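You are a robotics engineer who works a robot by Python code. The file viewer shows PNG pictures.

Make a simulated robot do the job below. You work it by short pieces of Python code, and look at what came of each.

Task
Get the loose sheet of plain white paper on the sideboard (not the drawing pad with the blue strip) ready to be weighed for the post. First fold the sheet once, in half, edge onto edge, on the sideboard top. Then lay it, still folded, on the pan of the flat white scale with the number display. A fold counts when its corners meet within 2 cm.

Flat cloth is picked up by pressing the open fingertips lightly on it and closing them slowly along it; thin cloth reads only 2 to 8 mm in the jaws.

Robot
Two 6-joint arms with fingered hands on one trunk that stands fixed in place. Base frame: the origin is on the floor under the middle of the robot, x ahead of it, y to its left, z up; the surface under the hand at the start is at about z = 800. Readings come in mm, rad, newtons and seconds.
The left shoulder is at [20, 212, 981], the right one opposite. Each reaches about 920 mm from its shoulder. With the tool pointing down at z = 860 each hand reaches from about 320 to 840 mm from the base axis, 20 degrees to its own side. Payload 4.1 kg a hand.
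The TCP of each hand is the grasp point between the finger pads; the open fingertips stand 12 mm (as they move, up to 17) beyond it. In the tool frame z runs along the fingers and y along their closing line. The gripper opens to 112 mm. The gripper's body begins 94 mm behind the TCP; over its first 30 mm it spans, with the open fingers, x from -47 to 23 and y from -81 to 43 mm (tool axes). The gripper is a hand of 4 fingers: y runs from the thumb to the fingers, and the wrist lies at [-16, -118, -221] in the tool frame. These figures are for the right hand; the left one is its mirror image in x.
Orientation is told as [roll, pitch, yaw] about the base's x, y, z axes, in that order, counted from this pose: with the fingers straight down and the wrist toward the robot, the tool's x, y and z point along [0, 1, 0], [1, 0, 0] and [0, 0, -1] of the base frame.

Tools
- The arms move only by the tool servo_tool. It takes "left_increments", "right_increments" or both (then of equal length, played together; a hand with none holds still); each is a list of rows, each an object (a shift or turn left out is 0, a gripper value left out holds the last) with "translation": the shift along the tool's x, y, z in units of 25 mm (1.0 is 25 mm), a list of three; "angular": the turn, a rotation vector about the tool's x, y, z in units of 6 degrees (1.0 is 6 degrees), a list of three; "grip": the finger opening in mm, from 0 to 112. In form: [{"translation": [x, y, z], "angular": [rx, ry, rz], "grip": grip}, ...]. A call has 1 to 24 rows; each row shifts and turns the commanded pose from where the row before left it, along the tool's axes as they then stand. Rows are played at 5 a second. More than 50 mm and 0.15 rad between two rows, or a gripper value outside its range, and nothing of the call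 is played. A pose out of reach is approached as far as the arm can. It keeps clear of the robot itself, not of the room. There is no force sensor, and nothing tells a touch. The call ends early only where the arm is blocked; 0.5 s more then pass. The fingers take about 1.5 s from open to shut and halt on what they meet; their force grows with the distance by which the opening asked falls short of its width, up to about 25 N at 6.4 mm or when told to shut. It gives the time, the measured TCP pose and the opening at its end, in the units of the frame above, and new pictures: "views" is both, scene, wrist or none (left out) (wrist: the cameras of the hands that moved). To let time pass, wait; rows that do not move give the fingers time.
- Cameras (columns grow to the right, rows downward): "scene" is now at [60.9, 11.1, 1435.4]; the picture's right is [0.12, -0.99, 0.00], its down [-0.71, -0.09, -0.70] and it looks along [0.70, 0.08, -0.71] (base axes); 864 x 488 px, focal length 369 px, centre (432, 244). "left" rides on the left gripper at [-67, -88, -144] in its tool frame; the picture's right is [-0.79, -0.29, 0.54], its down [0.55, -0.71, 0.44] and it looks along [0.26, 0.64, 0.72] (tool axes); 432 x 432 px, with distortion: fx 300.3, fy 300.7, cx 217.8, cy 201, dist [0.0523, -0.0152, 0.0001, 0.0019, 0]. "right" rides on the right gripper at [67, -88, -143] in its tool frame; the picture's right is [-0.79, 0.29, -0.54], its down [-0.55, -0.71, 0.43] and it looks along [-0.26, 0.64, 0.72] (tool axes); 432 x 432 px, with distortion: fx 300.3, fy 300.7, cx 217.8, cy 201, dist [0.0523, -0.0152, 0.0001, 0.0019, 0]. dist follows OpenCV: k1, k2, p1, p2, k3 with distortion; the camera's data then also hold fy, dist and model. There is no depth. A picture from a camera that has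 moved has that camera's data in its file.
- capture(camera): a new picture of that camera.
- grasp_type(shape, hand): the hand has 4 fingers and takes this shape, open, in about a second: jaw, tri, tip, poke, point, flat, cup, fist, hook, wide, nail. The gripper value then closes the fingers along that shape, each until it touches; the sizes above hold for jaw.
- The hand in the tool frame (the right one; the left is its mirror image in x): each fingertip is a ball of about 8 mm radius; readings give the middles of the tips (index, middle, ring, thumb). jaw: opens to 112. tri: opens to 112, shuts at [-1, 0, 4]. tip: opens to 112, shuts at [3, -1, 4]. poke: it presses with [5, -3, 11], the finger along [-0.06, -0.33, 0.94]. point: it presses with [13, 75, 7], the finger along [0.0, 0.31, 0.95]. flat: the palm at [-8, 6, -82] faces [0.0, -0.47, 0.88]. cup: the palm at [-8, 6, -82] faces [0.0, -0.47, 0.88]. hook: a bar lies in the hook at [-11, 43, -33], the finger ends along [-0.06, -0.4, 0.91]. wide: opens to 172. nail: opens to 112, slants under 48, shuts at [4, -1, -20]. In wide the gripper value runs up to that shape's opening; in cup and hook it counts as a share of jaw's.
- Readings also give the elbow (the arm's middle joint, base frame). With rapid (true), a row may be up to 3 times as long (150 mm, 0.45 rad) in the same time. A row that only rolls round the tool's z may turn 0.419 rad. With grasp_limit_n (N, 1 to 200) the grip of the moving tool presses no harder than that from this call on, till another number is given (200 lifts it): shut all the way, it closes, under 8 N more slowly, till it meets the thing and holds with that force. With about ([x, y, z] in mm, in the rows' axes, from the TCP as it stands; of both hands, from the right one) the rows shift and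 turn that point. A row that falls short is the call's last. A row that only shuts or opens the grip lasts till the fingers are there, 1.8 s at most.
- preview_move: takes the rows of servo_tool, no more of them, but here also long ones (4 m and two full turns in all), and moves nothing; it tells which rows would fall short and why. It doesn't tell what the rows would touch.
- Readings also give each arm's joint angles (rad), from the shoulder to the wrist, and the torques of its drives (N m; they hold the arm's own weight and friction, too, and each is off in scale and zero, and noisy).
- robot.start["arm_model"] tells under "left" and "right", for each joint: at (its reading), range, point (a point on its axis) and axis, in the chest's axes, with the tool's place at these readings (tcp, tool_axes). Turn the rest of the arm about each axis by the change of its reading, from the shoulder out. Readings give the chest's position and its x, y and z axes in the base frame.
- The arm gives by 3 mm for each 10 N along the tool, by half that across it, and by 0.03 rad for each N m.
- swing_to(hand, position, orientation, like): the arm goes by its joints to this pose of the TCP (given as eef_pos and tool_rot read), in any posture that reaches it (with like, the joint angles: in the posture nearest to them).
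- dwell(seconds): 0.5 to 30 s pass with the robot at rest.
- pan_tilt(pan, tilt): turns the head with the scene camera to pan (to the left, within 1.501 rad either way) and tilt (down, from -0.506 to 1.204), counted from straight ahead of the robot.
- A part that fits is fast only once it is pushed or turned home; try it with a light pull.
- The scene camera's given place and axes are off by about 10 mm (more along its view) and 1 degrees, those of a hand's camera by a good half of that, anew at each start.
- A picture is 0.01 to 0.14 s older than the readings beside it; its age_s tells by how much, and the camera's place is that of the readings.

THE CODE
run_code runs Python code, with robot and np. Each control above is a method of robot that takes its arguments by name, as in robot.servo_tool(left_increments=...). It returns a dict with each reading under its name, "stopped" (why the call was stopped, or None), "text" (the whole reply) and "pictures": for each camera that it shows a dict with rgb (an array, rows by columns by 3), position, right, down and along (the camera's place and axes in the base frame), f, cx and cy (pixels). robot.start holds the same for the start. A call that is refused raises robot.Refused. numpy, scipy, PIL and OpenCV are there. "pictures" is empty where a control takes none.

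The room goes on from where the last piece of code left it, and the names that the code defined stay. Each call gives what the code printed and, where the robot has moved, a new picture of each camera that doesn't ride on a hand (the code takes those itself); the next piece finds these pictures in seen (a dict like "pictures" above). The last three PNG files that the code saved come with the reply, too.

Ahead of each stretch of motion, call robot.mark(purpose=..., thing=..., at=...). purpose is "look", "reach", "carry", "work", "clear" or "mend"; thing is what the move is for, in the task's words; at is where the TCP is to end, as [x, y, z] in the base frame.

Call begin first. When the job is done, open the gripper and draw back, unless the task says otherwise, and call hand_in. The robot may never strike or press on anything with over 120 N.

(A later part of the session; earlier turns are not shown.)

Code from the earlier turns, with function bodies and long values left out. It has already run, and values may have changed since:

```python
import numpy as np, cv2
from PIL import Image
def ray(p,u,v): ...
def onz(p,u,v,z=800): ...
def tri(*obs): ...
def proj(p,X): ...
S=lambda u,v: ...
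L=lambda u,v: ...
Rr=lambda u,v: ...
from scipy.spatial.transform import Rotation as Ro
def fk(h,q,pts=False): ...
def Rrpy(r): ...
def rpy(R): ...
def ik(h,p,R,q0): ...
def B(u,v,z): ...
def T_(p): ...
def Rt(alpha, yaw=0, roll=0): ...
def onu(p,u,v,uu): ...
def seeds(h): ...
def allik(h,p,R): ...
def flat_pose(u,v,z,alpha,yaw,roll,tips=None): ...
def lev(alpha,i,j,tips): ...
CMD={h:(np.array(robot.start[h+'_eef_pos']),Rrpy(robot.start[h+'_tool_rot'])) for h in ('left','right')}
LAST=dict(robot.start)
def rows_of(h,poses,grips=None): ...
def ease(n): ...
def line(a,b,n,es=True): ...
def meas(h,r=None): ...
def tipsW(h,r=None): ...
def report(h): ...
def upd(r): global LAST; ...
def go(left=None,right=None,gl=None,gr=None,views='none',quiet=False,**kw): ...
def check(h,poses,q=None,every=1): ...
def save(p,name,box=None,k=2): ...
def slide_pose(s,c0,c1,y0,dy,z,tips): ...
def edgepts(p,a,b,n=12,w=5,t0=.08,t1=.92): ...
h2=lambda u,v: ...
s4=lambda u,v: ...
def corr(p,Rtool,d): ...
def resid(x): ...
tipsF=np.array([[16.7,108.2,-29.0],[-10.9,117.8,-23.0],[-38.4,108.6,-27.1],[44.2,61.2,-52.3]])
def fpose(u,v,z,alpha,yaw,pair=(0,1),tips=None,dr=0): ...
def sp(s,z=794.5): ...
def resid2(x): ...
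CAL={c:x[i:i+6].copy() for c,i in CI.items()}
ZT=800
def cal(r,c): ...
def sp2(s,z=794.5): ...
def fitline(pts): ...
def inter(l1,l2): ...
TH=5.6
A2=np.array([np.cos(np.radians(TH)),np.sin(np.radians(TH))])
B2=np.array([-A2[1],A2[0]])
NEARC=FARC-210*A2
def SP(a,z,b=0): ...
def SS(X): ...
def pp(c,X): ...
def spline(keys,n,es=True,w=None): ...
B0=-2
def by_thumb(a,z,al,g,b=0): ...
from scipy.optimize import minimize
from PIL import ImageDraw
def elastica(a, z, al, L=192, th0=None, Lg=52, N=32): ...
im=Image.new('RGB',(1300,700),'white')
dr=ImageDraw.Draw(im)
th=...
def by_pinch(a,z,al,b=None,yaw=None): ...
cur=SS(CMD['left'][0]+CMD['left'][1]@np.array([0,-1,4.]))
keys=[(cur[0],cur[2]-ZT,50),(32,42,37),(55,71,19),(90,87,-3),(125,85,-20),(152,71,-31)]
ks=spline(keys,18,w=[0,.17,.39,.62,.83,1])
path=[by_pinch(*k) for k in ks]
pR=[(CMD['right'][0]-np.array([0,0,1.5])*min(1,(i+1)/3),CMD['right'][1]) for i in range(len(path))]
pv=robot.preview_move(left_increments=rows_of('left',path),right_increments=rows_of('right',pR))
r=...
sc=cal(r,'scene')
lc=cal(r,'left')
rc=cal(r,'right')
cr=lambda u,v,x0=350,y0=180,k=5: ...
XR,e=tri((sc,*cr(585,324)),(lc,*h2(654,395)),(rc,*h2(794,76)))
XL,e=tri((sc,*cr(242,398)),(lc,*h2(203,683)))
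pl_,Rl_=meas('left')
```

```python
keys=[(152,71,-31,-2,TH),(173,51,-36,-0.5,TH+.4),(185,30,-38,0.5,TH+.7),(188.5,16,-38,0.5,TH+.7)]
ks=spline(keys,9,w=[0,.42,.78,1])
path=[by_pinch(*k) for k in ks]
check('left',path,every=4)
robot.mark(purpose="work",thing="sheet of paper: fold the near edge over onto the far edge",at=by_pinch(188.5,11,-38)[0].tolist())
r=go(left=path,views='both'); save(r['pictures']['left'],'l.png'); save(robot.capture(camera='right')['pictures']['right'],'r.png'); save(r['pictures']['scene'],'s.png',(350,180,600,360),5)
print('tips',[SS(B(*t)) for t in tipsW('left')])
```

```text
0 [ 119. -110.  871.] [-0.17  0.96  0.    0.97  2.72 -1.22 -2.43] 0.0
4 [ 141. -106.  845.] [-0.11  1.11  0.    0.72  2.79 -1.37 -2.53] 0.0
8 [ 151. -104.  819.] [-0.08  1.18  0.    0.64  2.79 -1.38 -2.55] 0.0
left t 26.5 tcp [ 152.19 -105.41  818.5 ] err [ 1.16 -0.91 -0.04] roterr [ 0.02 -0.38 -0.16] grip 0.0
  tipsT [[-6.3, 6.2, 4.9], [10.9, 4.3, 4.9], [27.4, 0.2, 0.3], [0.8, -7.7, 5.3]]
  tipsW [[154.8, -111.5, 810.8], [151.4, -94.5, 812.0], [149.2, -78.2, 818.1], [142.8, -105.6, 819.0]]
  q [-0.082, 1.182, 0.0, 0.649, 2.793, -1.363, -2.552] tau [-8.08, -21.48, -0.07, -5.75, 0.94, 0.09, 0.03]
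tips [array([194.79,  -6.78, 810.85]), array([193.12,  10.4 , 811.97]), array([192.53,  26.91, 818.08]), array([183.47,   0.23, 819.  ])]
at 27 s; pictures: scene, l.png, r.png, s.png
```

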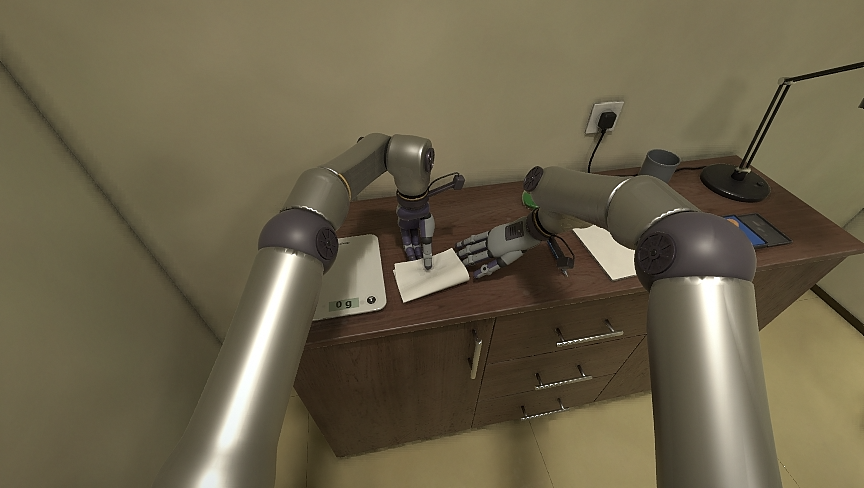

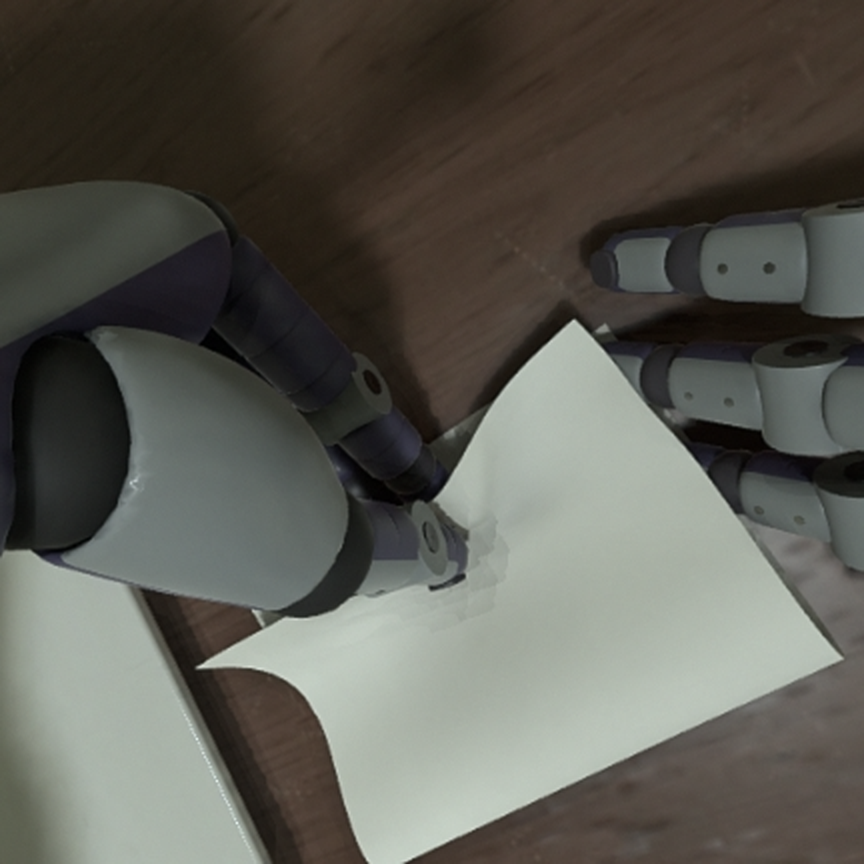

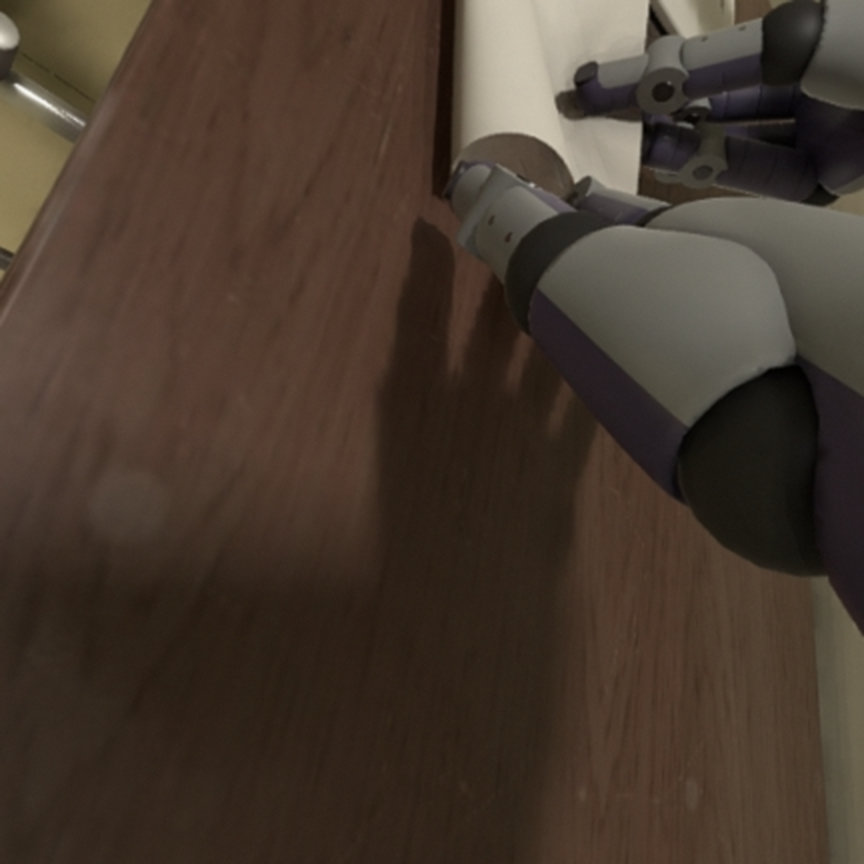

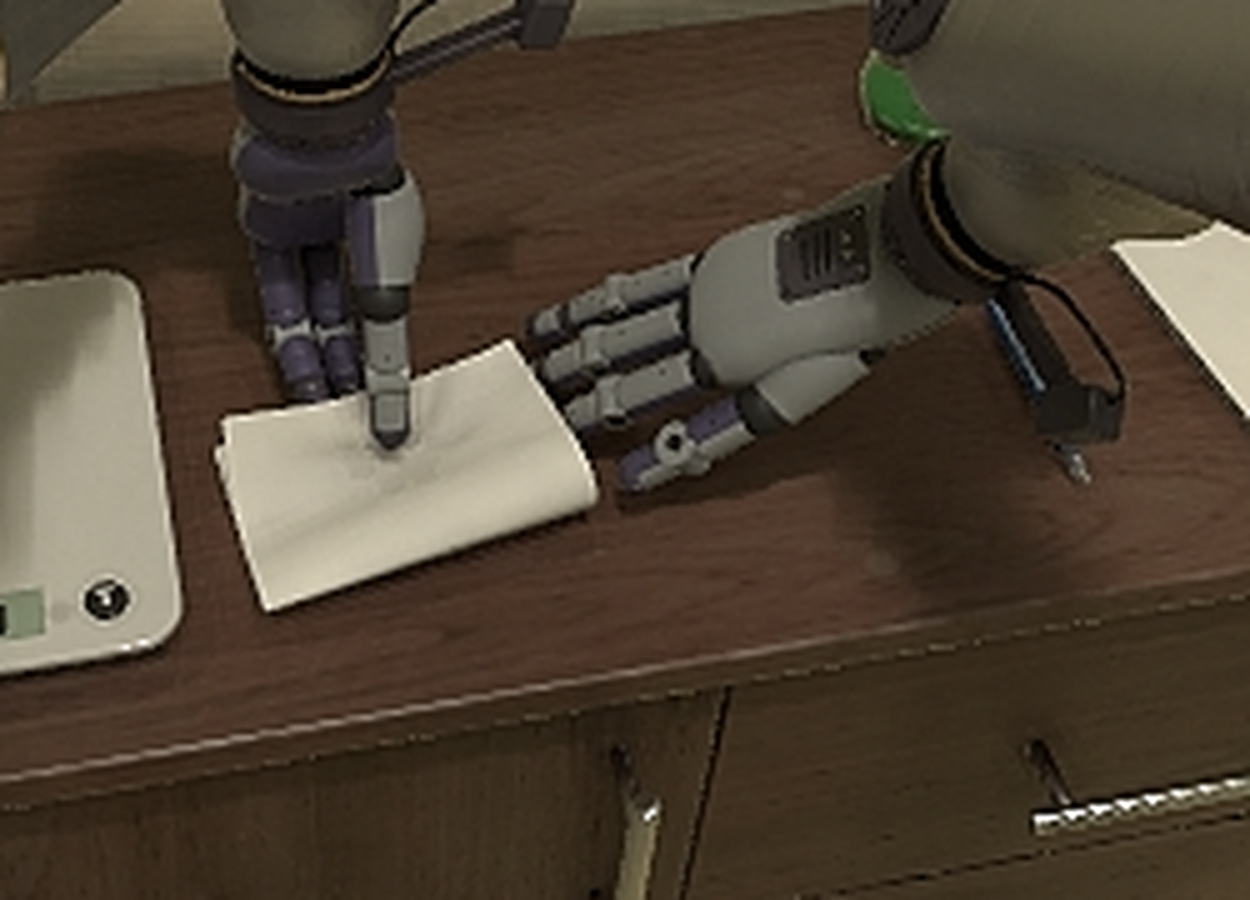

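```python
sc=cal(r,'scene'); lc=cal(r,'left')
XR,e=tri((sc,*cr(511,338)),(lc,*h2(575,319))); print('flap R',SS(XR),e)
XL,e=tri((sc,*cr(221,418)),(lc,*h2(195,668))); print('flap L',SS(XL),e, np.linalg.norm(XR-XL))
print('tail L',SS(onz(sc,*cr(214,449),800.5)),SS(onz(lc,*h2(252,612),800.5)),'tail R',SS(onz(lc,*h2(607,323),800.5)),'far edge',SS(onz(lc,*h2(430,442),800.5)),SS(onz(lc,*h2(485,405),800.5)))
pl_,Rl_=meas('left')
print('tool frame R',Rl_.T@(XR-pl_),'L',Rl_.T@(XL-pl_))
print('apex R',[SS(onz(sc,*cr(598,505),z)) for z in (808,814)],'apex L',[SS(onz(sc,*cr(268,611),z)) for z in (808,814)])
save(r['pictures']['left'],'l.png',(160,160,350,300),7)
save(robot.capture(camera='right')['pictures']['right'],'r.png',(210,0,400,140),7)
```

```text
flap R [217.29 -65.91 821.43] [0.4, 0.4]
flap L [193.85  74.   834.9 ] [0.5, 0.5] 142.48838289813804
tail L [206.59  76.44 800.5 ] [196.64  76.82 800.5 ] tail R [212.75 -72.02 800.5 ] far edge [211.85  -9.5  800.5 ] [212.14 -30.28 800.5 ]
tool frame R [-65.66  17.19 -16.76] L [ 74.43  -8.74 -14.19]
apex R [array([123.68, -75.43, 808.  ]), array([119.24, -73.29, 814.  ])] apex L [array([108.38,  74.05, 808.  ]), array([104.09,  74.74, 814.  ])]
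at 27 s; pictures: l.png, r.png
```

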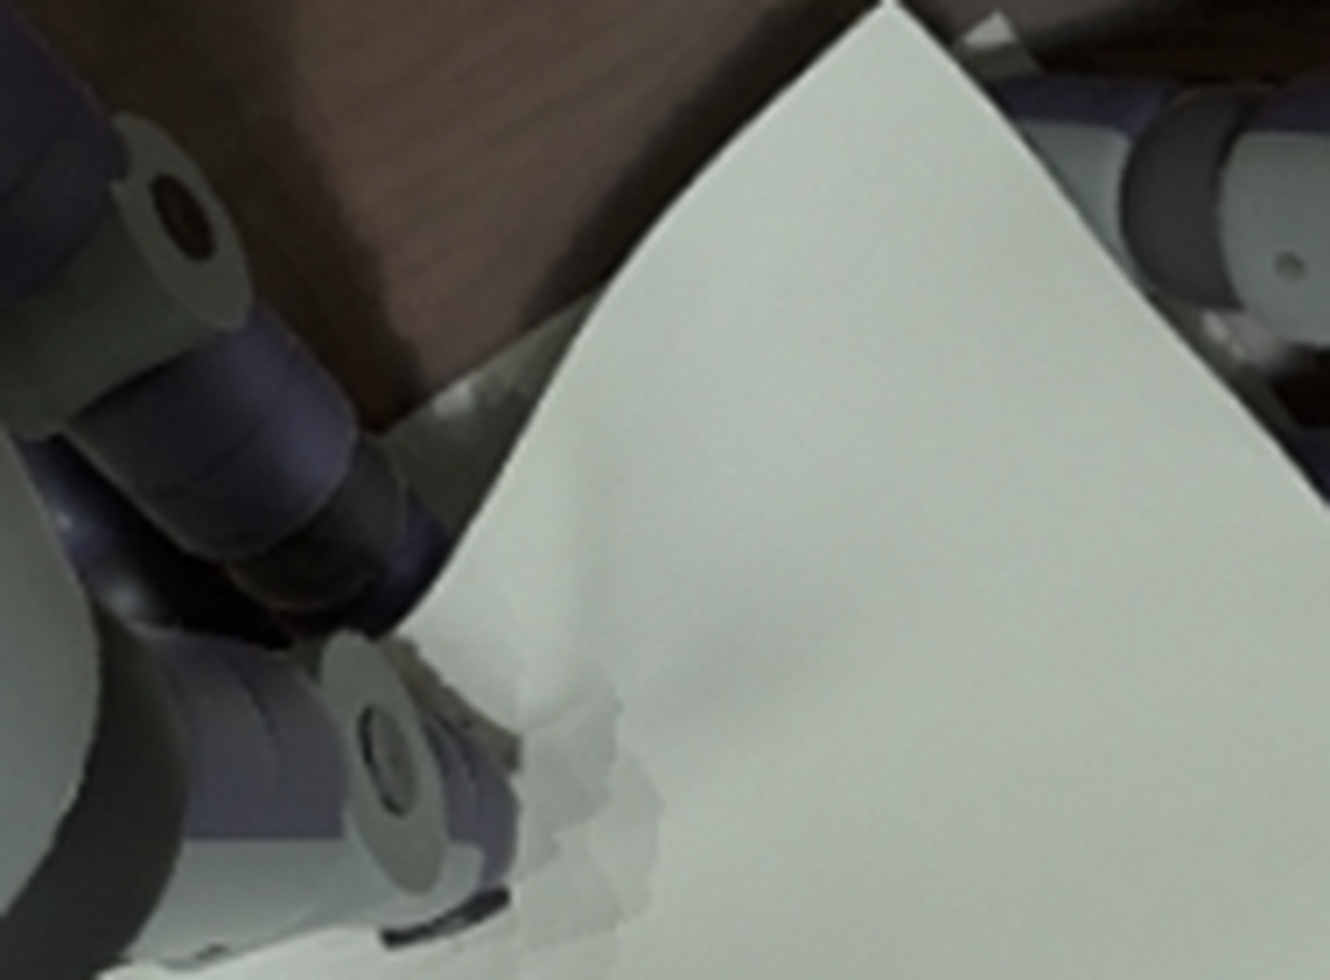

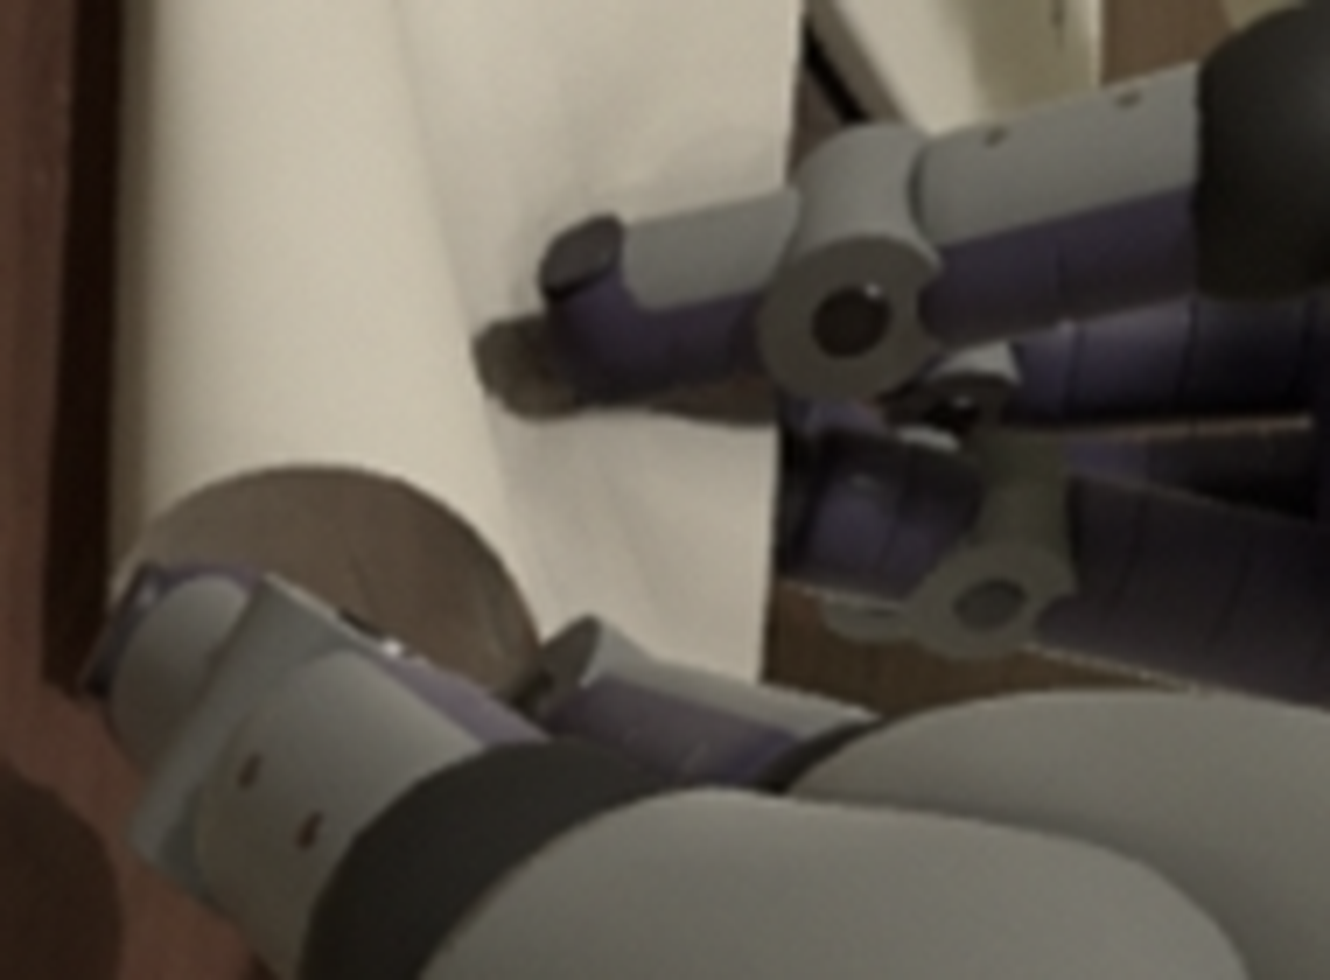

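```python
path=[by_pinch(188,z,-38,0.5,TH+.7) for z in (13,10.5,9.5)]
robot.mark(purpose="work",thing="sheet of paper: pin its edges together",at=path[-1][0].tolist())
r=go(left=path,views='wrist'); save(r['pictures']['left'],'l.png')
```

```text
left t 27.8 tcp [ 151.24 -104.47  815.3 ] err [0.7  0.08 3.26] roterr [-0.23  0.07 -0.29] grip 0.0
  tipsT [[-6.0, 4.2, 4.3], [10.9, 4.3, 4.9], [27.4, 0.2, 0.3], [0.8, -7.7, 5.3]]
  tipsW [[152.5, -110.4, 809.3], [150.4, -93.6, 808.8], [148.3, -77.2, 814.9], [141.9, -104.6, 815.9]]
  q [-0.079, 1.196, 0.0, 0.63, 2.798, -1.374, -2.557] tau [-6.82, -16.91, 0.04, -4.48, 0.28, 0.54, 0.08]
at 28 s; pictures: scene, l.png
```

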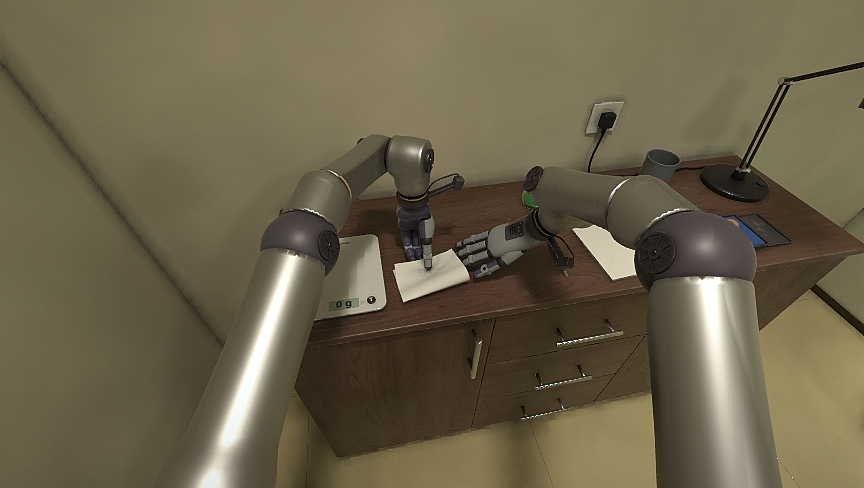

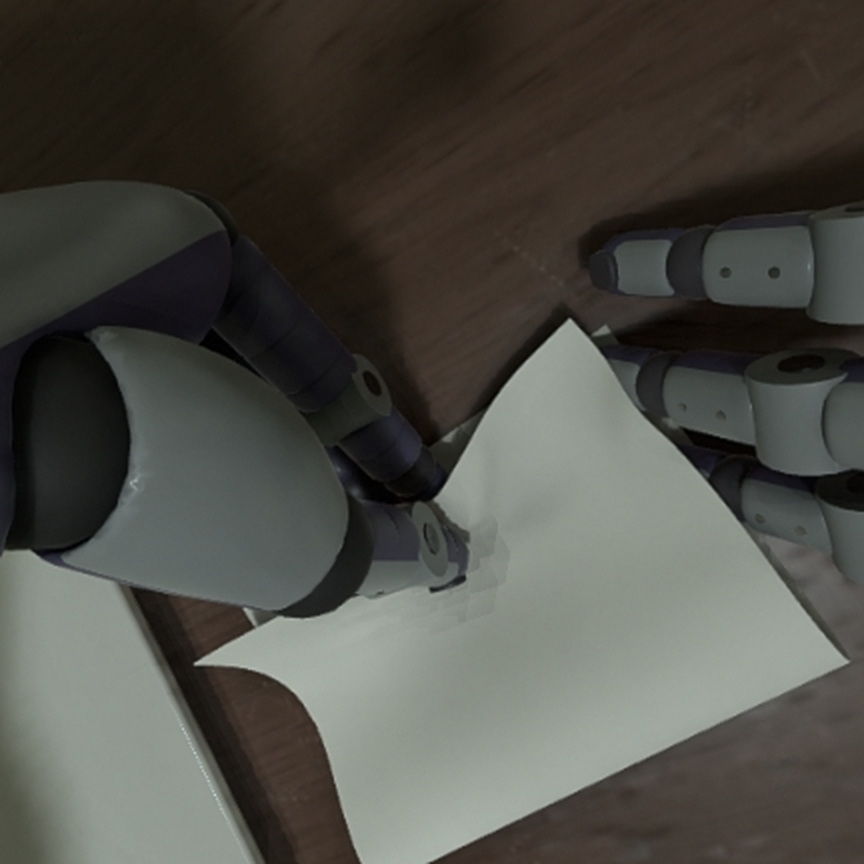

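```python
def fs(a,b,z,al,yaw,dr=-1.5):
    w=NEARC+a*A2+b*B2; return fpose(w[0],w[1],z,al,yaw,dr=dr)
m=(tipsF[0]+tipsF[1])/2; cur=SS(CMD['right'][0]+CMD['right'][1]@m); print(cur)
YC=-14
k0=(cur[0],cur[1],cur[2]-8,-10,75.7)
first=[fs(cur[0],cur[1]-.5,798,-10,75.7),fs(cur[0],cur[1]-2,802,-10,75.7)]
keys=[(cur[0],cur[1]-2,802,-10,75.7),(cur[0]-2,-85,804,-11,75),(172,-108,820,-16,66),(140,-95,848,-20,40),(122,-45,852,-20,8),(122,0,846,-18,YC)]
ks=spline(keys,22,w=[0,.13,.27,.5,.78,1])
path=first+[fs(*k) for k in ks]
check('right',path,every=3)
for p_,R_ in path[::3]: print([SS(p_+R_@t).round().tolist() for t in tipsF],'cam',SS(p_+R_@np.array([67,-88,-143])).round())
pv=robot.preview_move(right_increments=rows_of('right',path)); print(pv['text'])
```

```text
[182.35 -64.35 801.  ]
0 [ 124. -284.  801.] [-0.21  0.99  0.    1.19  0.15  0.71 -1.64] 0.0
3 [ 124. -293.  806.] [-0.2   0.98  0.    1.18  0.15  0.73 -1.65] 0.0
6 [ 116. -312.  816.] [-0.2   0.94  0.    1.24  0.07  0.68 -1.56] 0.0
9 [  77. -314.  846.] [-0.27  0.76  0.    1.61 -0.36  0.44 -0.91] 0.0
12 [  19. -277.  870.] [-0.37  0.62  0.    1.99 -1.13  0.42  0.24] 0.0
15 [ -16. -218.  874.] [-0.53  0.63  0.    2.08 -1.25  0.6   0.84] 0.0
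18 [ -30. -154.  874.] [-0.7   0.71  0.    2.   -1.08  0.78  1.11] 0.0
21 [ -31. -106.  868.] [-0.8   0.81  0.    1.89 -0.95  0.9   1.29] 0.0
23 [-30. -83. 865.] [-0.84  0.86  0.    1.82 -0.9   0.95  1.37] 0.0
[[167.0, -64.0, 806.0], [197.0, -66.0, 806.0], [218.0, -82.0, 820.0], [120.0, -92.0, 827.0]] cam [  23. -196.  931.]
[[167.0, -73.0, 810.0], [197.0, -75.0, 811.0], [217.0, -91.0, 824.0], [119.0, -101.0, 832.0]] cam [  22. -204.  936.]
[[164.0, -93.0, 815.0], [193.0, -96.0, 816.0], [213.0, -113.0, 830.0], [115.0, -117.0, 838.0]] cam [  13. -211.  947.]
[[151.0, -101.0, 836.0], [179.0, -112.0, 837.0], [194.0, -132.0, 852.0], [98.0, -110.0, 862.0]] cam [ -21. -167.  979.]
[[129.0, -85.0, 856.0], [151.0, -105.0, 856.0], [158.0, -129.0, 872.0], [77.0, -74.0, 882.0]] cam [ -51.  -80. 1003.]
[[119.0, -55.0, 859.0], [133.0, -81.0, 860.0], [132.0, -106.0, 875.0], [74.0, -27.0, 886.0]] cam [ -49.    9. 1007.]
[[119.0, -23.0, 859.0], [125.0, -52.0, 860.0], [117.0, -75.0, 876.0], [84.0, 17.0, 886.0]] cam [ -23.   87. 1007.]
[[122.0, 3.0, 856.0], [122.0, -27.0, 857.0], [109.0, -48.0, 872.0], [96.0, 49.0, 882.0]] cam [   3.  140. 1001.]
every row is in reach
right fingertips at the last pose, as now bent (base frame): [[546.0, 77.0, 854.0], [557.0, 49.0, 855.0], [551.0, 24.0, 871.0], [508.0, 112.0, 880.0]]
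at 28 s; pictures: scene
```

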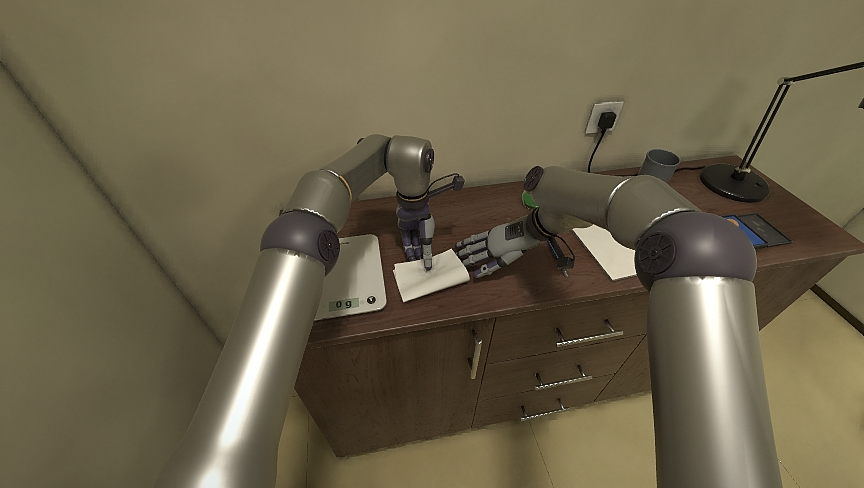

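```python
print('left elbow',T_(LAST['left_elbow']))
def fm(a,b,z,al,yaw,roll):
    # middle fingertip's lowest point at sheet coords
    R=Rt(al,yaw,roll); return SP(a,z+8,b)-R@tipsF[1],R
for al in (0,-5,-10,-18):
    ro=lev(al,1,2,tipsF); d=Rt(al,0,ro)@(tipsF[1]-tipsF[2]); d=T_(d)-T_([0,0,0]); yw=TH+1+90-np.degrees(np.arctan2(d[1],d[0]))
    q=np.array([-.3,.7,0,1.8,0,.5,-.5])
    for a,b,z in ((122,14,845),(108,14,800),(108,65,800),(108,-40,800),(20,-30,800)):
        p_,R_=fm(a,b,z,al,yw,ro); q,e=ik('right',p_,R_,q); pts=fk('right',q,True)[2]
        print(al,round(ro,1),round(yw,1),(a,b,z),q,round(e,1),'wrist',T_(pts[5]).round())
    print('  tips',[(SS(p_+R_@t)-[20,-30,808]).round().tolist() for t in tipsF])
```

```text
left elbow [ -34.69   92.03 1085.  ]
0 8.5 24.9 (122, 14, 845) [-0.45  0.65  0.    2.03  0.4   0.05 -0.72] 0.0 wrist [-119. -229. 1048.]
0 8.5 24.9 (108, 14, 800) [-0.32  0.73  0.    1.97  1.21  0.08 -1.64] 0.0 wrist [-133. -230. 1003.]
0 8.5 24.9 (108, 65, 800) [-0.31  0.77  0.    2.    2.06  0.09 -2.5 ] 0.0 wrist [-138. -179. 1003.]
0 8.5 24.9 (108, -40, 800) [-0.23  0.7   0.    1.95  0.94  0.14 -1.45] 0.0 wrist [-128. -284. 1003.]
0 8.5 24.9 (20, -30, 800) [-0.02  0.59  0.    2.24  1.9   0.2  -2.61] 0.0 wrist [-216. -283. 1003.]
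  tips [[-18.0, 22.0, 10.0], [0.0, 0.0, 0.0], [1.0, -29.0, 0.0], [-70.0, 29.0, 37.0]]
-5 10.1 24.1 (122, 14, 845) [-0.48  0.64  0.    2.03  0.01  0.14 -0.27] 0.0 wrist [-101. -227. 1067.]
-5 10.1 24.1 (108, 14, 800) [-0.44  0.71  0.    2.05  0.29  0.05 -0.6 ] 0.0 wrist [-115. -228. 1022.]
-5 10.1 24.1 (108, 65, 800) [-0.55  0.75  0.    2.09  0.21 -0.03 -0.41] 3.6 wrist [-120. -182. 1020.]
-5 10.1 24.1 (108, -40, 800) [-0.3   0.69  0.    1.98  0.38  0.15 -0.81] 0.0 wrist [-109. -282. 1022.]
-5 10.1 24.1 (20, -30, 800) [-0.24  0.56  0.    2.2   0.97  0.1  -1.45] 0.0 wrist [-198. -280. 1022.]
  tips [[-17.0, 22.0, 12.0], [-0.0, 0.0, 0.0], [1.0, -29.0, 0.0], [-66.0, 29.0, 43.0]]
-10 11.6 23.2 (122, 14, 845) [-0.48  0.64  0.    1.94 -0.03  0.3  -0.21] 0.0 wrist [ -81. -224. 1083.]
-10 11.6 23.2 (108, 14, 800) [-0.45  0.71  0.    2.03 -0.    0.16 -0.26] 0.0 wrist [ -95. -226. 1038.]
-10 11.6 23.2 (108, 65, 800) [-0.56  0.73  0.    2.12 -0.35  0.05  0.19] 1.8 wrist [ -98. -177. 1038.]
-10 11.6 23.2 (108, -40, 800) [-0.33  0.68  0.    1.96  0.12  0.26 -0.5 ] 0.0 wrist [ -90. -279. 1038.]
-10 11.6 23.2 (20, -30, 800) [-0.34  0.54  0.    2.25  0.29  0.1  -0.66] 0.0 wrist [-178. -278. 1038.]
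  tips [[-16.0, 22.0, 13.0], [0.0, 0.0, 0.0], [1.0, -29.0, 0.0], [-62.0, 29.0, 49.0]]
-18 13.8 21.4 (122, 14, 845) [-0.49  0.68  0.    1.78 -0.02  0.57 -0.16] 0.0 wrist [ -47. -220. 1106.]
-18 13.8 21.4 (108, 14, 800) [-0.47  0.73  0.    1.88 -0.02  0.42 -0.18] 0.0 wrist [ -61. -222. 1061.]
-18 13.8 21.4 (108, 65, 800) [-0.57  0.75  0.    1.9  -0.06  0.37 -0.04] 0.0 wrist [ -66. -171. 1061.]
-18 13.8 21.4 (108, -40, 800) [-0.35  0.71  0.    1.83  0.01  0.49 -0.32] 0.0 wrist [ -56. -276. 1061.]
-18 13.8 21.4 (20, -30, 800) [-0.37  0.54  0.    2.18  0.    0.3  -0.3 ] 0.0 wrist [-144. -274. 1061.]
  tips [[-14.0, 22.0, 15.0], [0.0, 0.0, 0.0], [1.0, -29.0, 0.0], [-55.0, 29.0, 57.0]]
at 28 s; pictures: none, as the robot has not moved
```

```python
cur=SS(CMD['right'][0]+CMD['right'][1]@tipsF[1]); ro0=lev(-10,0,1,tipsF)-1.5; y0=75.7
print(cur,ro0, np.degrees(Ro.from_matrix(Rt(-10,y0,ro0)@CMD['right'][1].T).magnitude()))
first=[fm(cur[0],cur[1]-.5,798,-10,y0,ro0),fm(cur[0],cur[1]-2,802.5,-10,y0,ro0)]
AL,YW,RO=-18,21.4,13.8
keys=[(cur[0],cur[1]-2,802.5,-10,y0,ro0),(cur[0]-2,-86,805,-11,y0-1,ro0+1),(184,-106,824,-14,66,-13),(150,-85,848,-17,46,0),(128,-30,852,-18,28,10),(124,14,845,AL,YW,RO)]
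ks=spline(keys,18,w=[0,.15,.3,.53,.8,1])
path=first+[fm(*k) for k in ks]
check('right',path,every=3)
for p_,R_ in path[::3]: print([SS(p_+R_@t).round().tolist() for t in tipsF])
pv=robot.preview_move(right_increments=rows_of('right',path)); print(pv['text'])
if 'every row' in pv['text']:
    robot.mark(purpose="reach",thing="sheet of paper: the bend, to crease it",at=path[-1][0].tolist())
    r=go(right=path,views='both'); save(r['pictures']['right'],'r.png'); save(r['pictures']['scene'],'s.png',(350,180,600,360),5)
    pl=robot.capture(camera='left')['pictures']['left']; save(pl,'l.png'); report('left')
```

```text
[197.23 -65.27 801.37] -16.84897518796199 0.0
0 [ 124. -284.  801.] [-0.21  0.99  0.    1.19  0.15  0.71 -1.64] 0.0
3 [ 124. -294.  807.] [-0.2   0.98  0.    1.17  0.14  0.74 -1.64] 0.0
6 [ 109. -314.  823.] [-0.2   0.93  0.    1.22  0.05  0.74 -1.49] 0.0
9 [  55. -295.  858.] [-0.27  0.8   0.    1.42 -0.11  0.74 -0.98] 0.0
12 [   5. -242.  873.] [-0.34  0.72  0.    1.57 -0.09  0.75 -0.58] 0.0
15 [ -21. -182.  876.] [-0.42  0.68  0.    1.69 -0.05  0.67 -0.31] 0.0
18 [ -30. -143.  871.] [-0.48  0.68  0.    1.76 -0.03  0.59 -0.18] 0.0
19 [ -31. -135.  870.] [-0.49  0.69  0.    1.77 -0.02  0.57 -0.16] 0.0
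[[167.0, -64.0, 805.0], [197.0, -66.0, 806.0], [218.0, -82.0, 819.0], [120.0, -92.0, 827.0]]
[[167.0, -74.0, 811.0], [197.0, -76.0, 811.0], [217.0, -93.0, 824.0], [119.0, -102.0, 833.0]]
[[161.0, -95.0, 823.0], [190.0, -100.0, 822.0], [210.0, -118.0, 835.0], [112.0, -117.0, 848.0]]
[[138.0, -85.0, 854.0], [165.0, -97.0, 848.0], [180.0, -121.0, 858.0], [89.0, -94.0, 886.0]]
[[118.0, -48.0, 869.0], [139.0, -66.0, 858.0], [148.0, -94.0, 863.0], [73.0, -47.0, 908.0]]
[[111.0, -3.0, 873.0], [127.0, -25.0, 860.0], [131.0, -54.0, 861.0], [69.0, 2.0, 915.0]]
[[110.0, 28.0, 870.0], [124.0, 7.0, 855.0], [125.0, -23.0, 855.0], [69.0, 35.0, 912.0]]
every row is in reach
right fingertips at the last pose, as now bent (base frame): [[525.0, 90.0, 869.0], [548.0, 77.0, 853.0], [561.0, 50.0, 854.0], [487.0, 81.0, 911.0]]
right t 32.4 tcp [ -31.61 -136.14  870.  ] err [-0.37 -1.59  0.29] roterr [-0.12  0.06  0.16] grip 0.0
  tipsT [[17.3, 107.6, -28.3], [-11.1, 118.5, -22.0], [-38.4, 108.6, -27.1], [44.2, 61.2, -52.3]]
  tipsW [[65.0, -78.3, 867.7], [82.1, -98.8, 851.9], [85.2, -128.1, 853.1], [24.6, -75.7, 910.3]]
  q [-0.492, 0.684, 0.0, 1.765, -0.021, 0.581, -0.164] tau [-4.62, -17.61, 1.4, -4.78, -0.37, -0.63, -0.18]
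left t 32.4 tcp [ 151.24 -104.47  815.2 ] err [0.7  0.08 3.16] roterr [-0.23  0.07 -0.29] grip 0.0
  tipsT [[-6.0, 4.2, 4.3], [10.9, 4.3, 4.9], [27.4, 0.2, 0.3], [0.8, -7.7, 5.3]]
  tipsW [[152.5, -110.4, 809.2], [150.4, -93.6, 808.7], [148.3, -77.2, 814.8], [141.9, -104.6, 815.8]]
  q [-0.079, 1.196, 0.0, 0.63, 2.798, -1.374, -2.559] tau [-6.79, -17.07, 0.01, -4.31, 0.29, 0.62, 0.08]
at 32 s; pictures: scene, r.png, s.png, l.png
```

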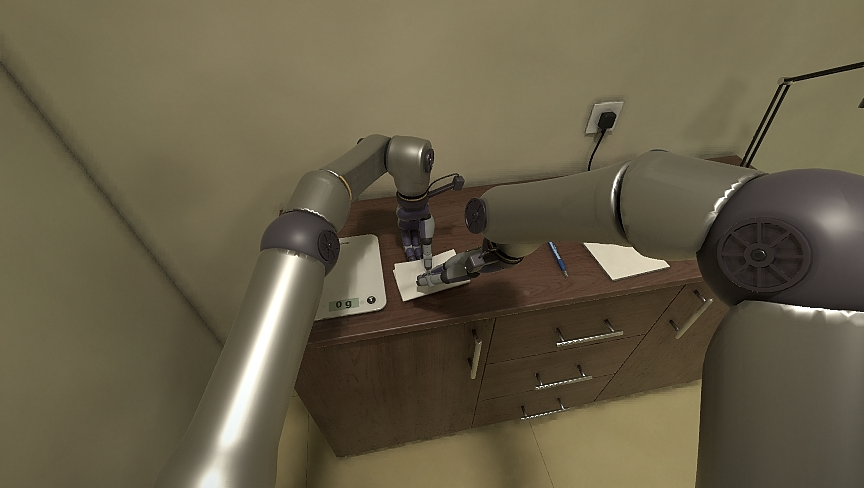

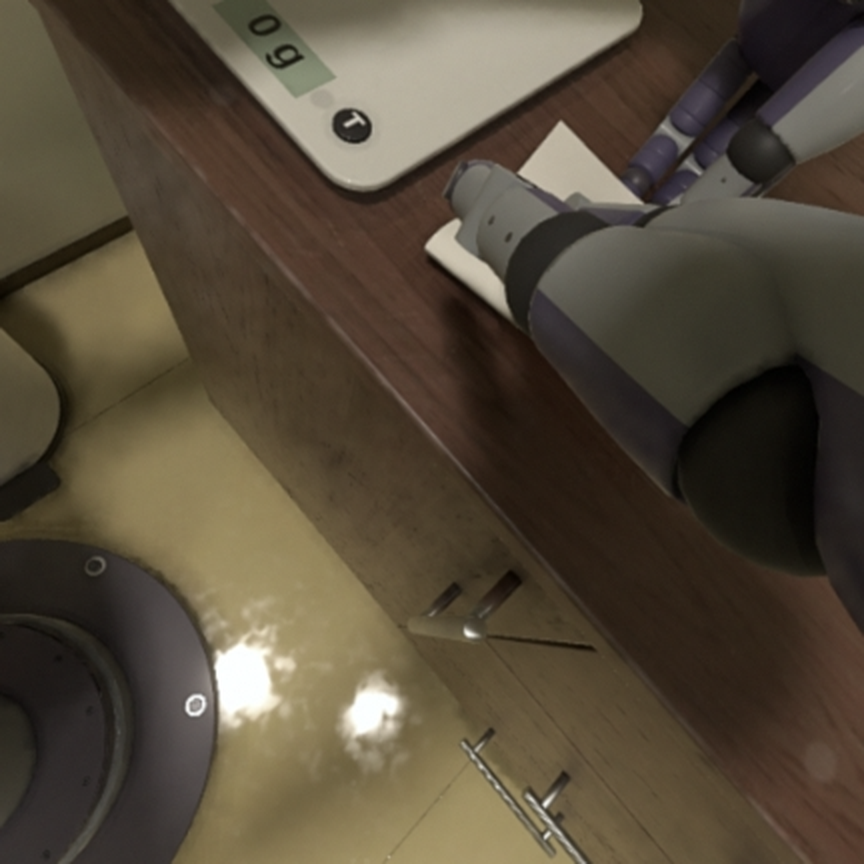

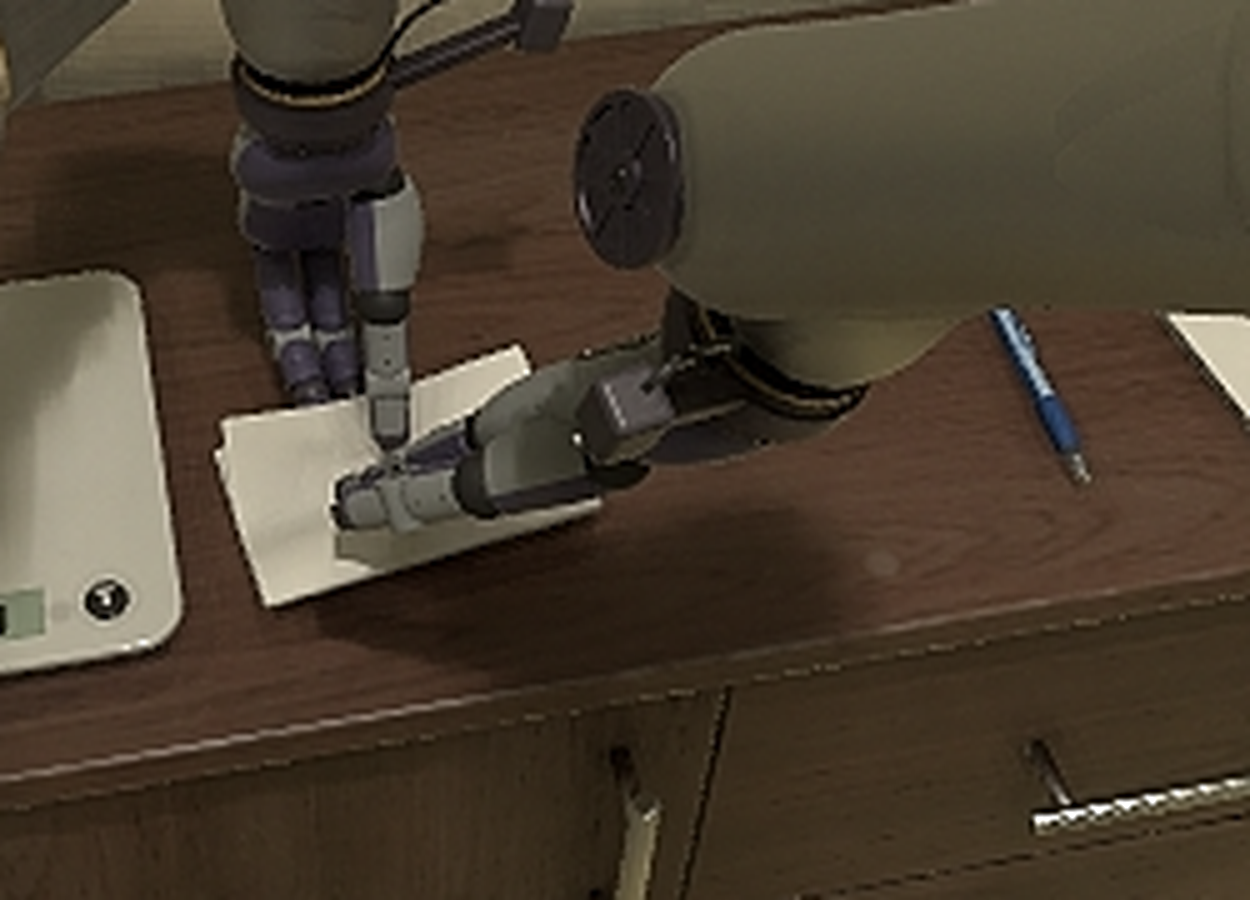

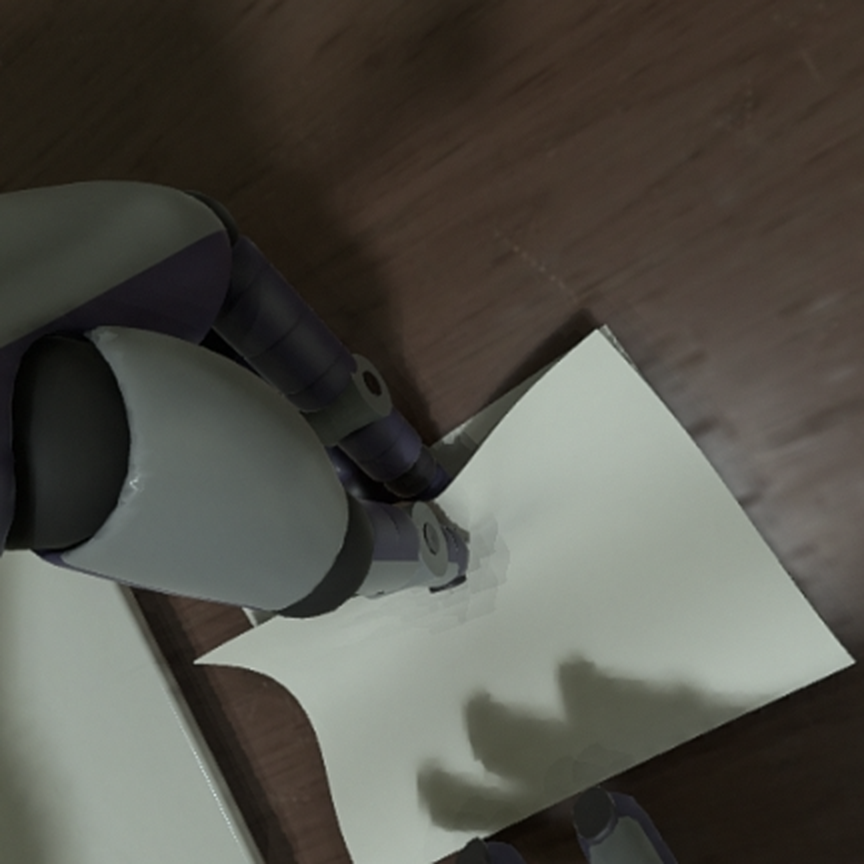

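```python
sc=cal(r,'scene'); rc=cal(r,'right'); lc=corr(pl,meas('left')[1],CAL['left'])
XR,e=tri((sc,*cr(517,343)),(lc,*h2(600,329))); print('flap R',SS(XR),e)
XL,e=tri((sc,*cr(221,419)),(lc,*h2(193,663)),(rc,*h2(561,120))); print('flap L',SS(XL),e, np.linalg.norm(XR-XL))
print('tail L',SS(onz(sc,*cr(214,450),800.5)),'tail R',SS(onz(lc,*h2(606,324),800.5)),'far edge',SS(onz(lc,*h2(430,443),800.5)),'left edge',SS(onz(lc,*h2(245,612),800.5)))
X,e=tri((sc,*cr(603,503)),(lc,*h2(856,662)));print('apex R',SS(X),e)
X,e=tri((sc,*cr(270,607)),(rc,*h2(425,248)));print('apex L',SS(X),e)
for z in (806,810,814): print(z,'sil',SS(onz(lc,*h2(856,662),z)),SS(onz(lc,*h2(410,861),z)),SS(onz(sc,*cr(603,507),z)),SS(onz(sc,*cr(270,608),z)))
save(pl,'l.png',(200,130,432,380),5)
```

```text
flap R [211.76 -68.06 822.92] [0.8, 0.8]
flap L [195.39  73.54 831.44] [0.3, 0.5, 0.8] 142.79524712263472
tail L [206.03  76.68 800.5 ] tail R [212.   -71.32 800.5 ] far edge [211.   -10.36 800.5 ] left edge [197.65  76.35 800.5 ]
apex R [116.15 -73.79 818.82] [0.1, 0.1]
apex L [106.51  73.42 812.49] [0.3, 0.3]
806 sil [108.44 -74.35 806.  ] [106.9  66.5 806. ] [123.55 -77.75 806.  ] [111.06  72.79 806.  ]
810 sil [110.85 -74.15 810.  ] [109.36  63.34 810.  ] [120.6  -76.32 810.  ] [108.19  73.26 810.  ]
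814 sil [113.27 -73.94 814.  ] [111.81  60.19 814.  ] [117.65 -74.88 814.  ] [105.32  73.74 814.  ]
at 32 s; pictures: l.png
```

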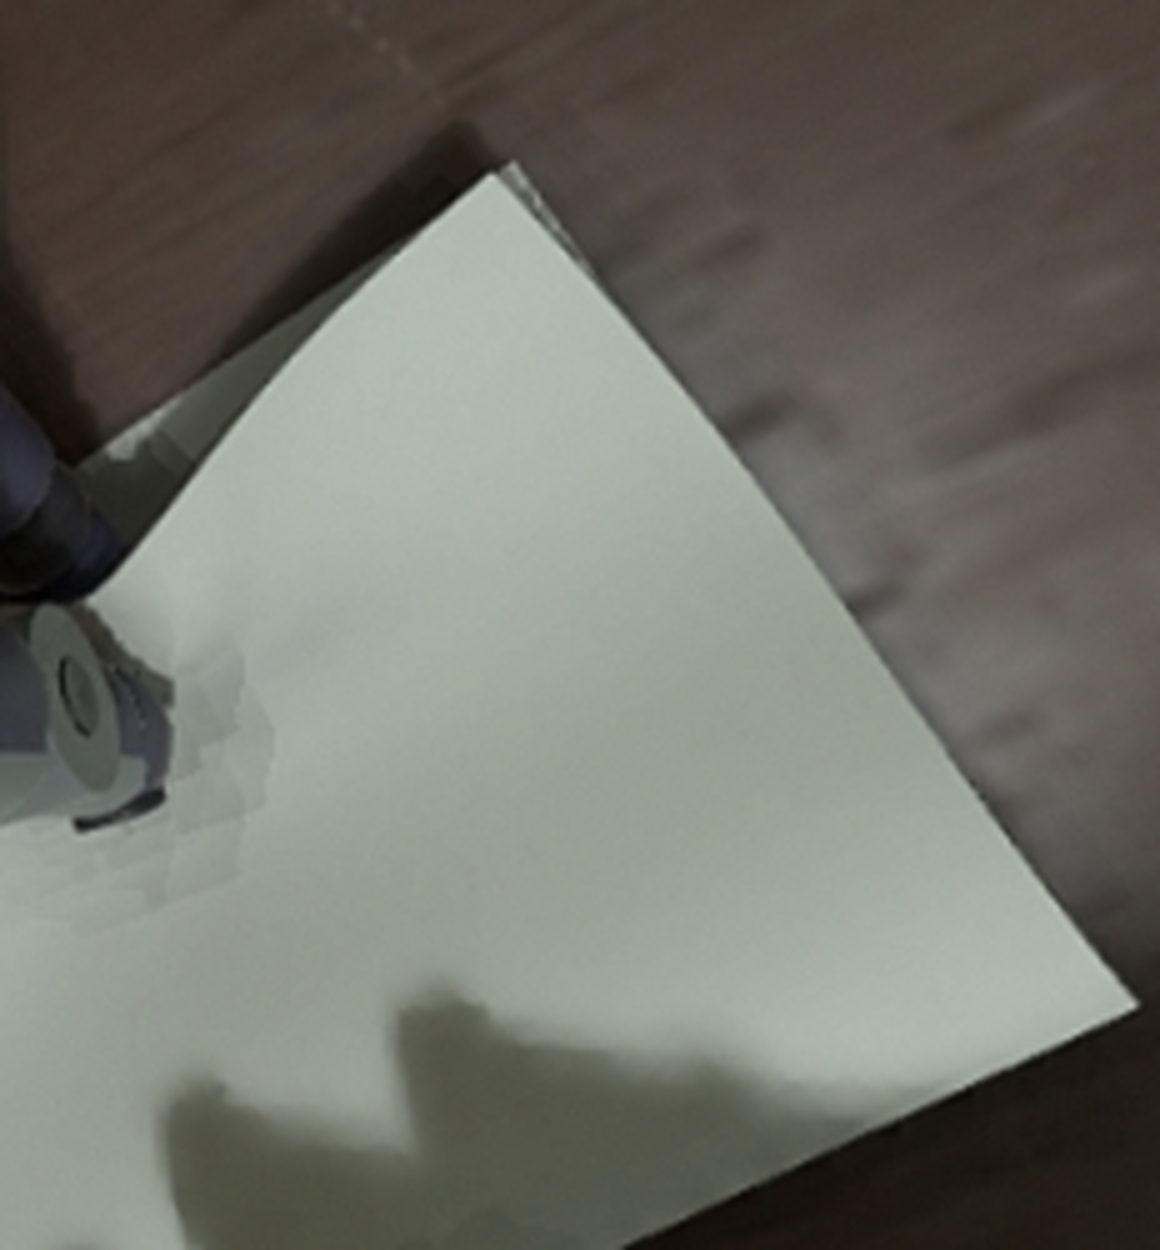

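```python
YW2=YW+1
keys=[(124,14,845),(121.5,16,828),(117,16.5,815),(113,16.5,805),(112,16.5,799.5)]
ks=spline(keys,10,w=[0,.28,.55,.82,1])
path=[fm(*k,AL,YW2,RO) for k in ks]
robot.mark(purpose="work",thing="sheet of paper: press the crease",at=path[-1][0].tolist())
r=go(right=path,views='both'); save(r['pictures']['right'],'r.png'); save(r['pictures']['scene'],'s.png',(350,180,600,360),5)
pl=robot.capture(camera='left')['pictures']['left']; save(pl,'l.png'); print([SS(B(*t)) for t in tipsW('right')])
```

```text
right t 34.7 tcp [ -42.52 -136.03  825.6 ] err [ 0.25 -0.82  1.39] roterr [ 0.04  0.06 -0.08] grip 0.0
  tipsT [[17.3, 107.6, -28.3], [-11.1, 118.5, -22.0], [-38.4, 108.6, -27.1], [44.2, 61.2, -52.3]]
  tipsW [[53.3, -76.9, 823.6], [70.7, -97.1, 807.7], [74.2, -126.4, 808.8], [12.8, -74.9, 866.1]]
  q [-0.463, 0.738, 0.0, 1.848, -0.01, 0.445, -0.215] tau [-4.77, -17.97, 1.48, -4.1, -0.28, -0.48, -0.16]
[array([ 97.16,  37.55, 823.56]), array([112.51,  15.71, 807.67]), array([113.18, -13.74, 808.8 ]), array([ 57.06,  43.47, 866.1 ])]
at 35 s; pictures: scene, r.png, s.png, l.png
```

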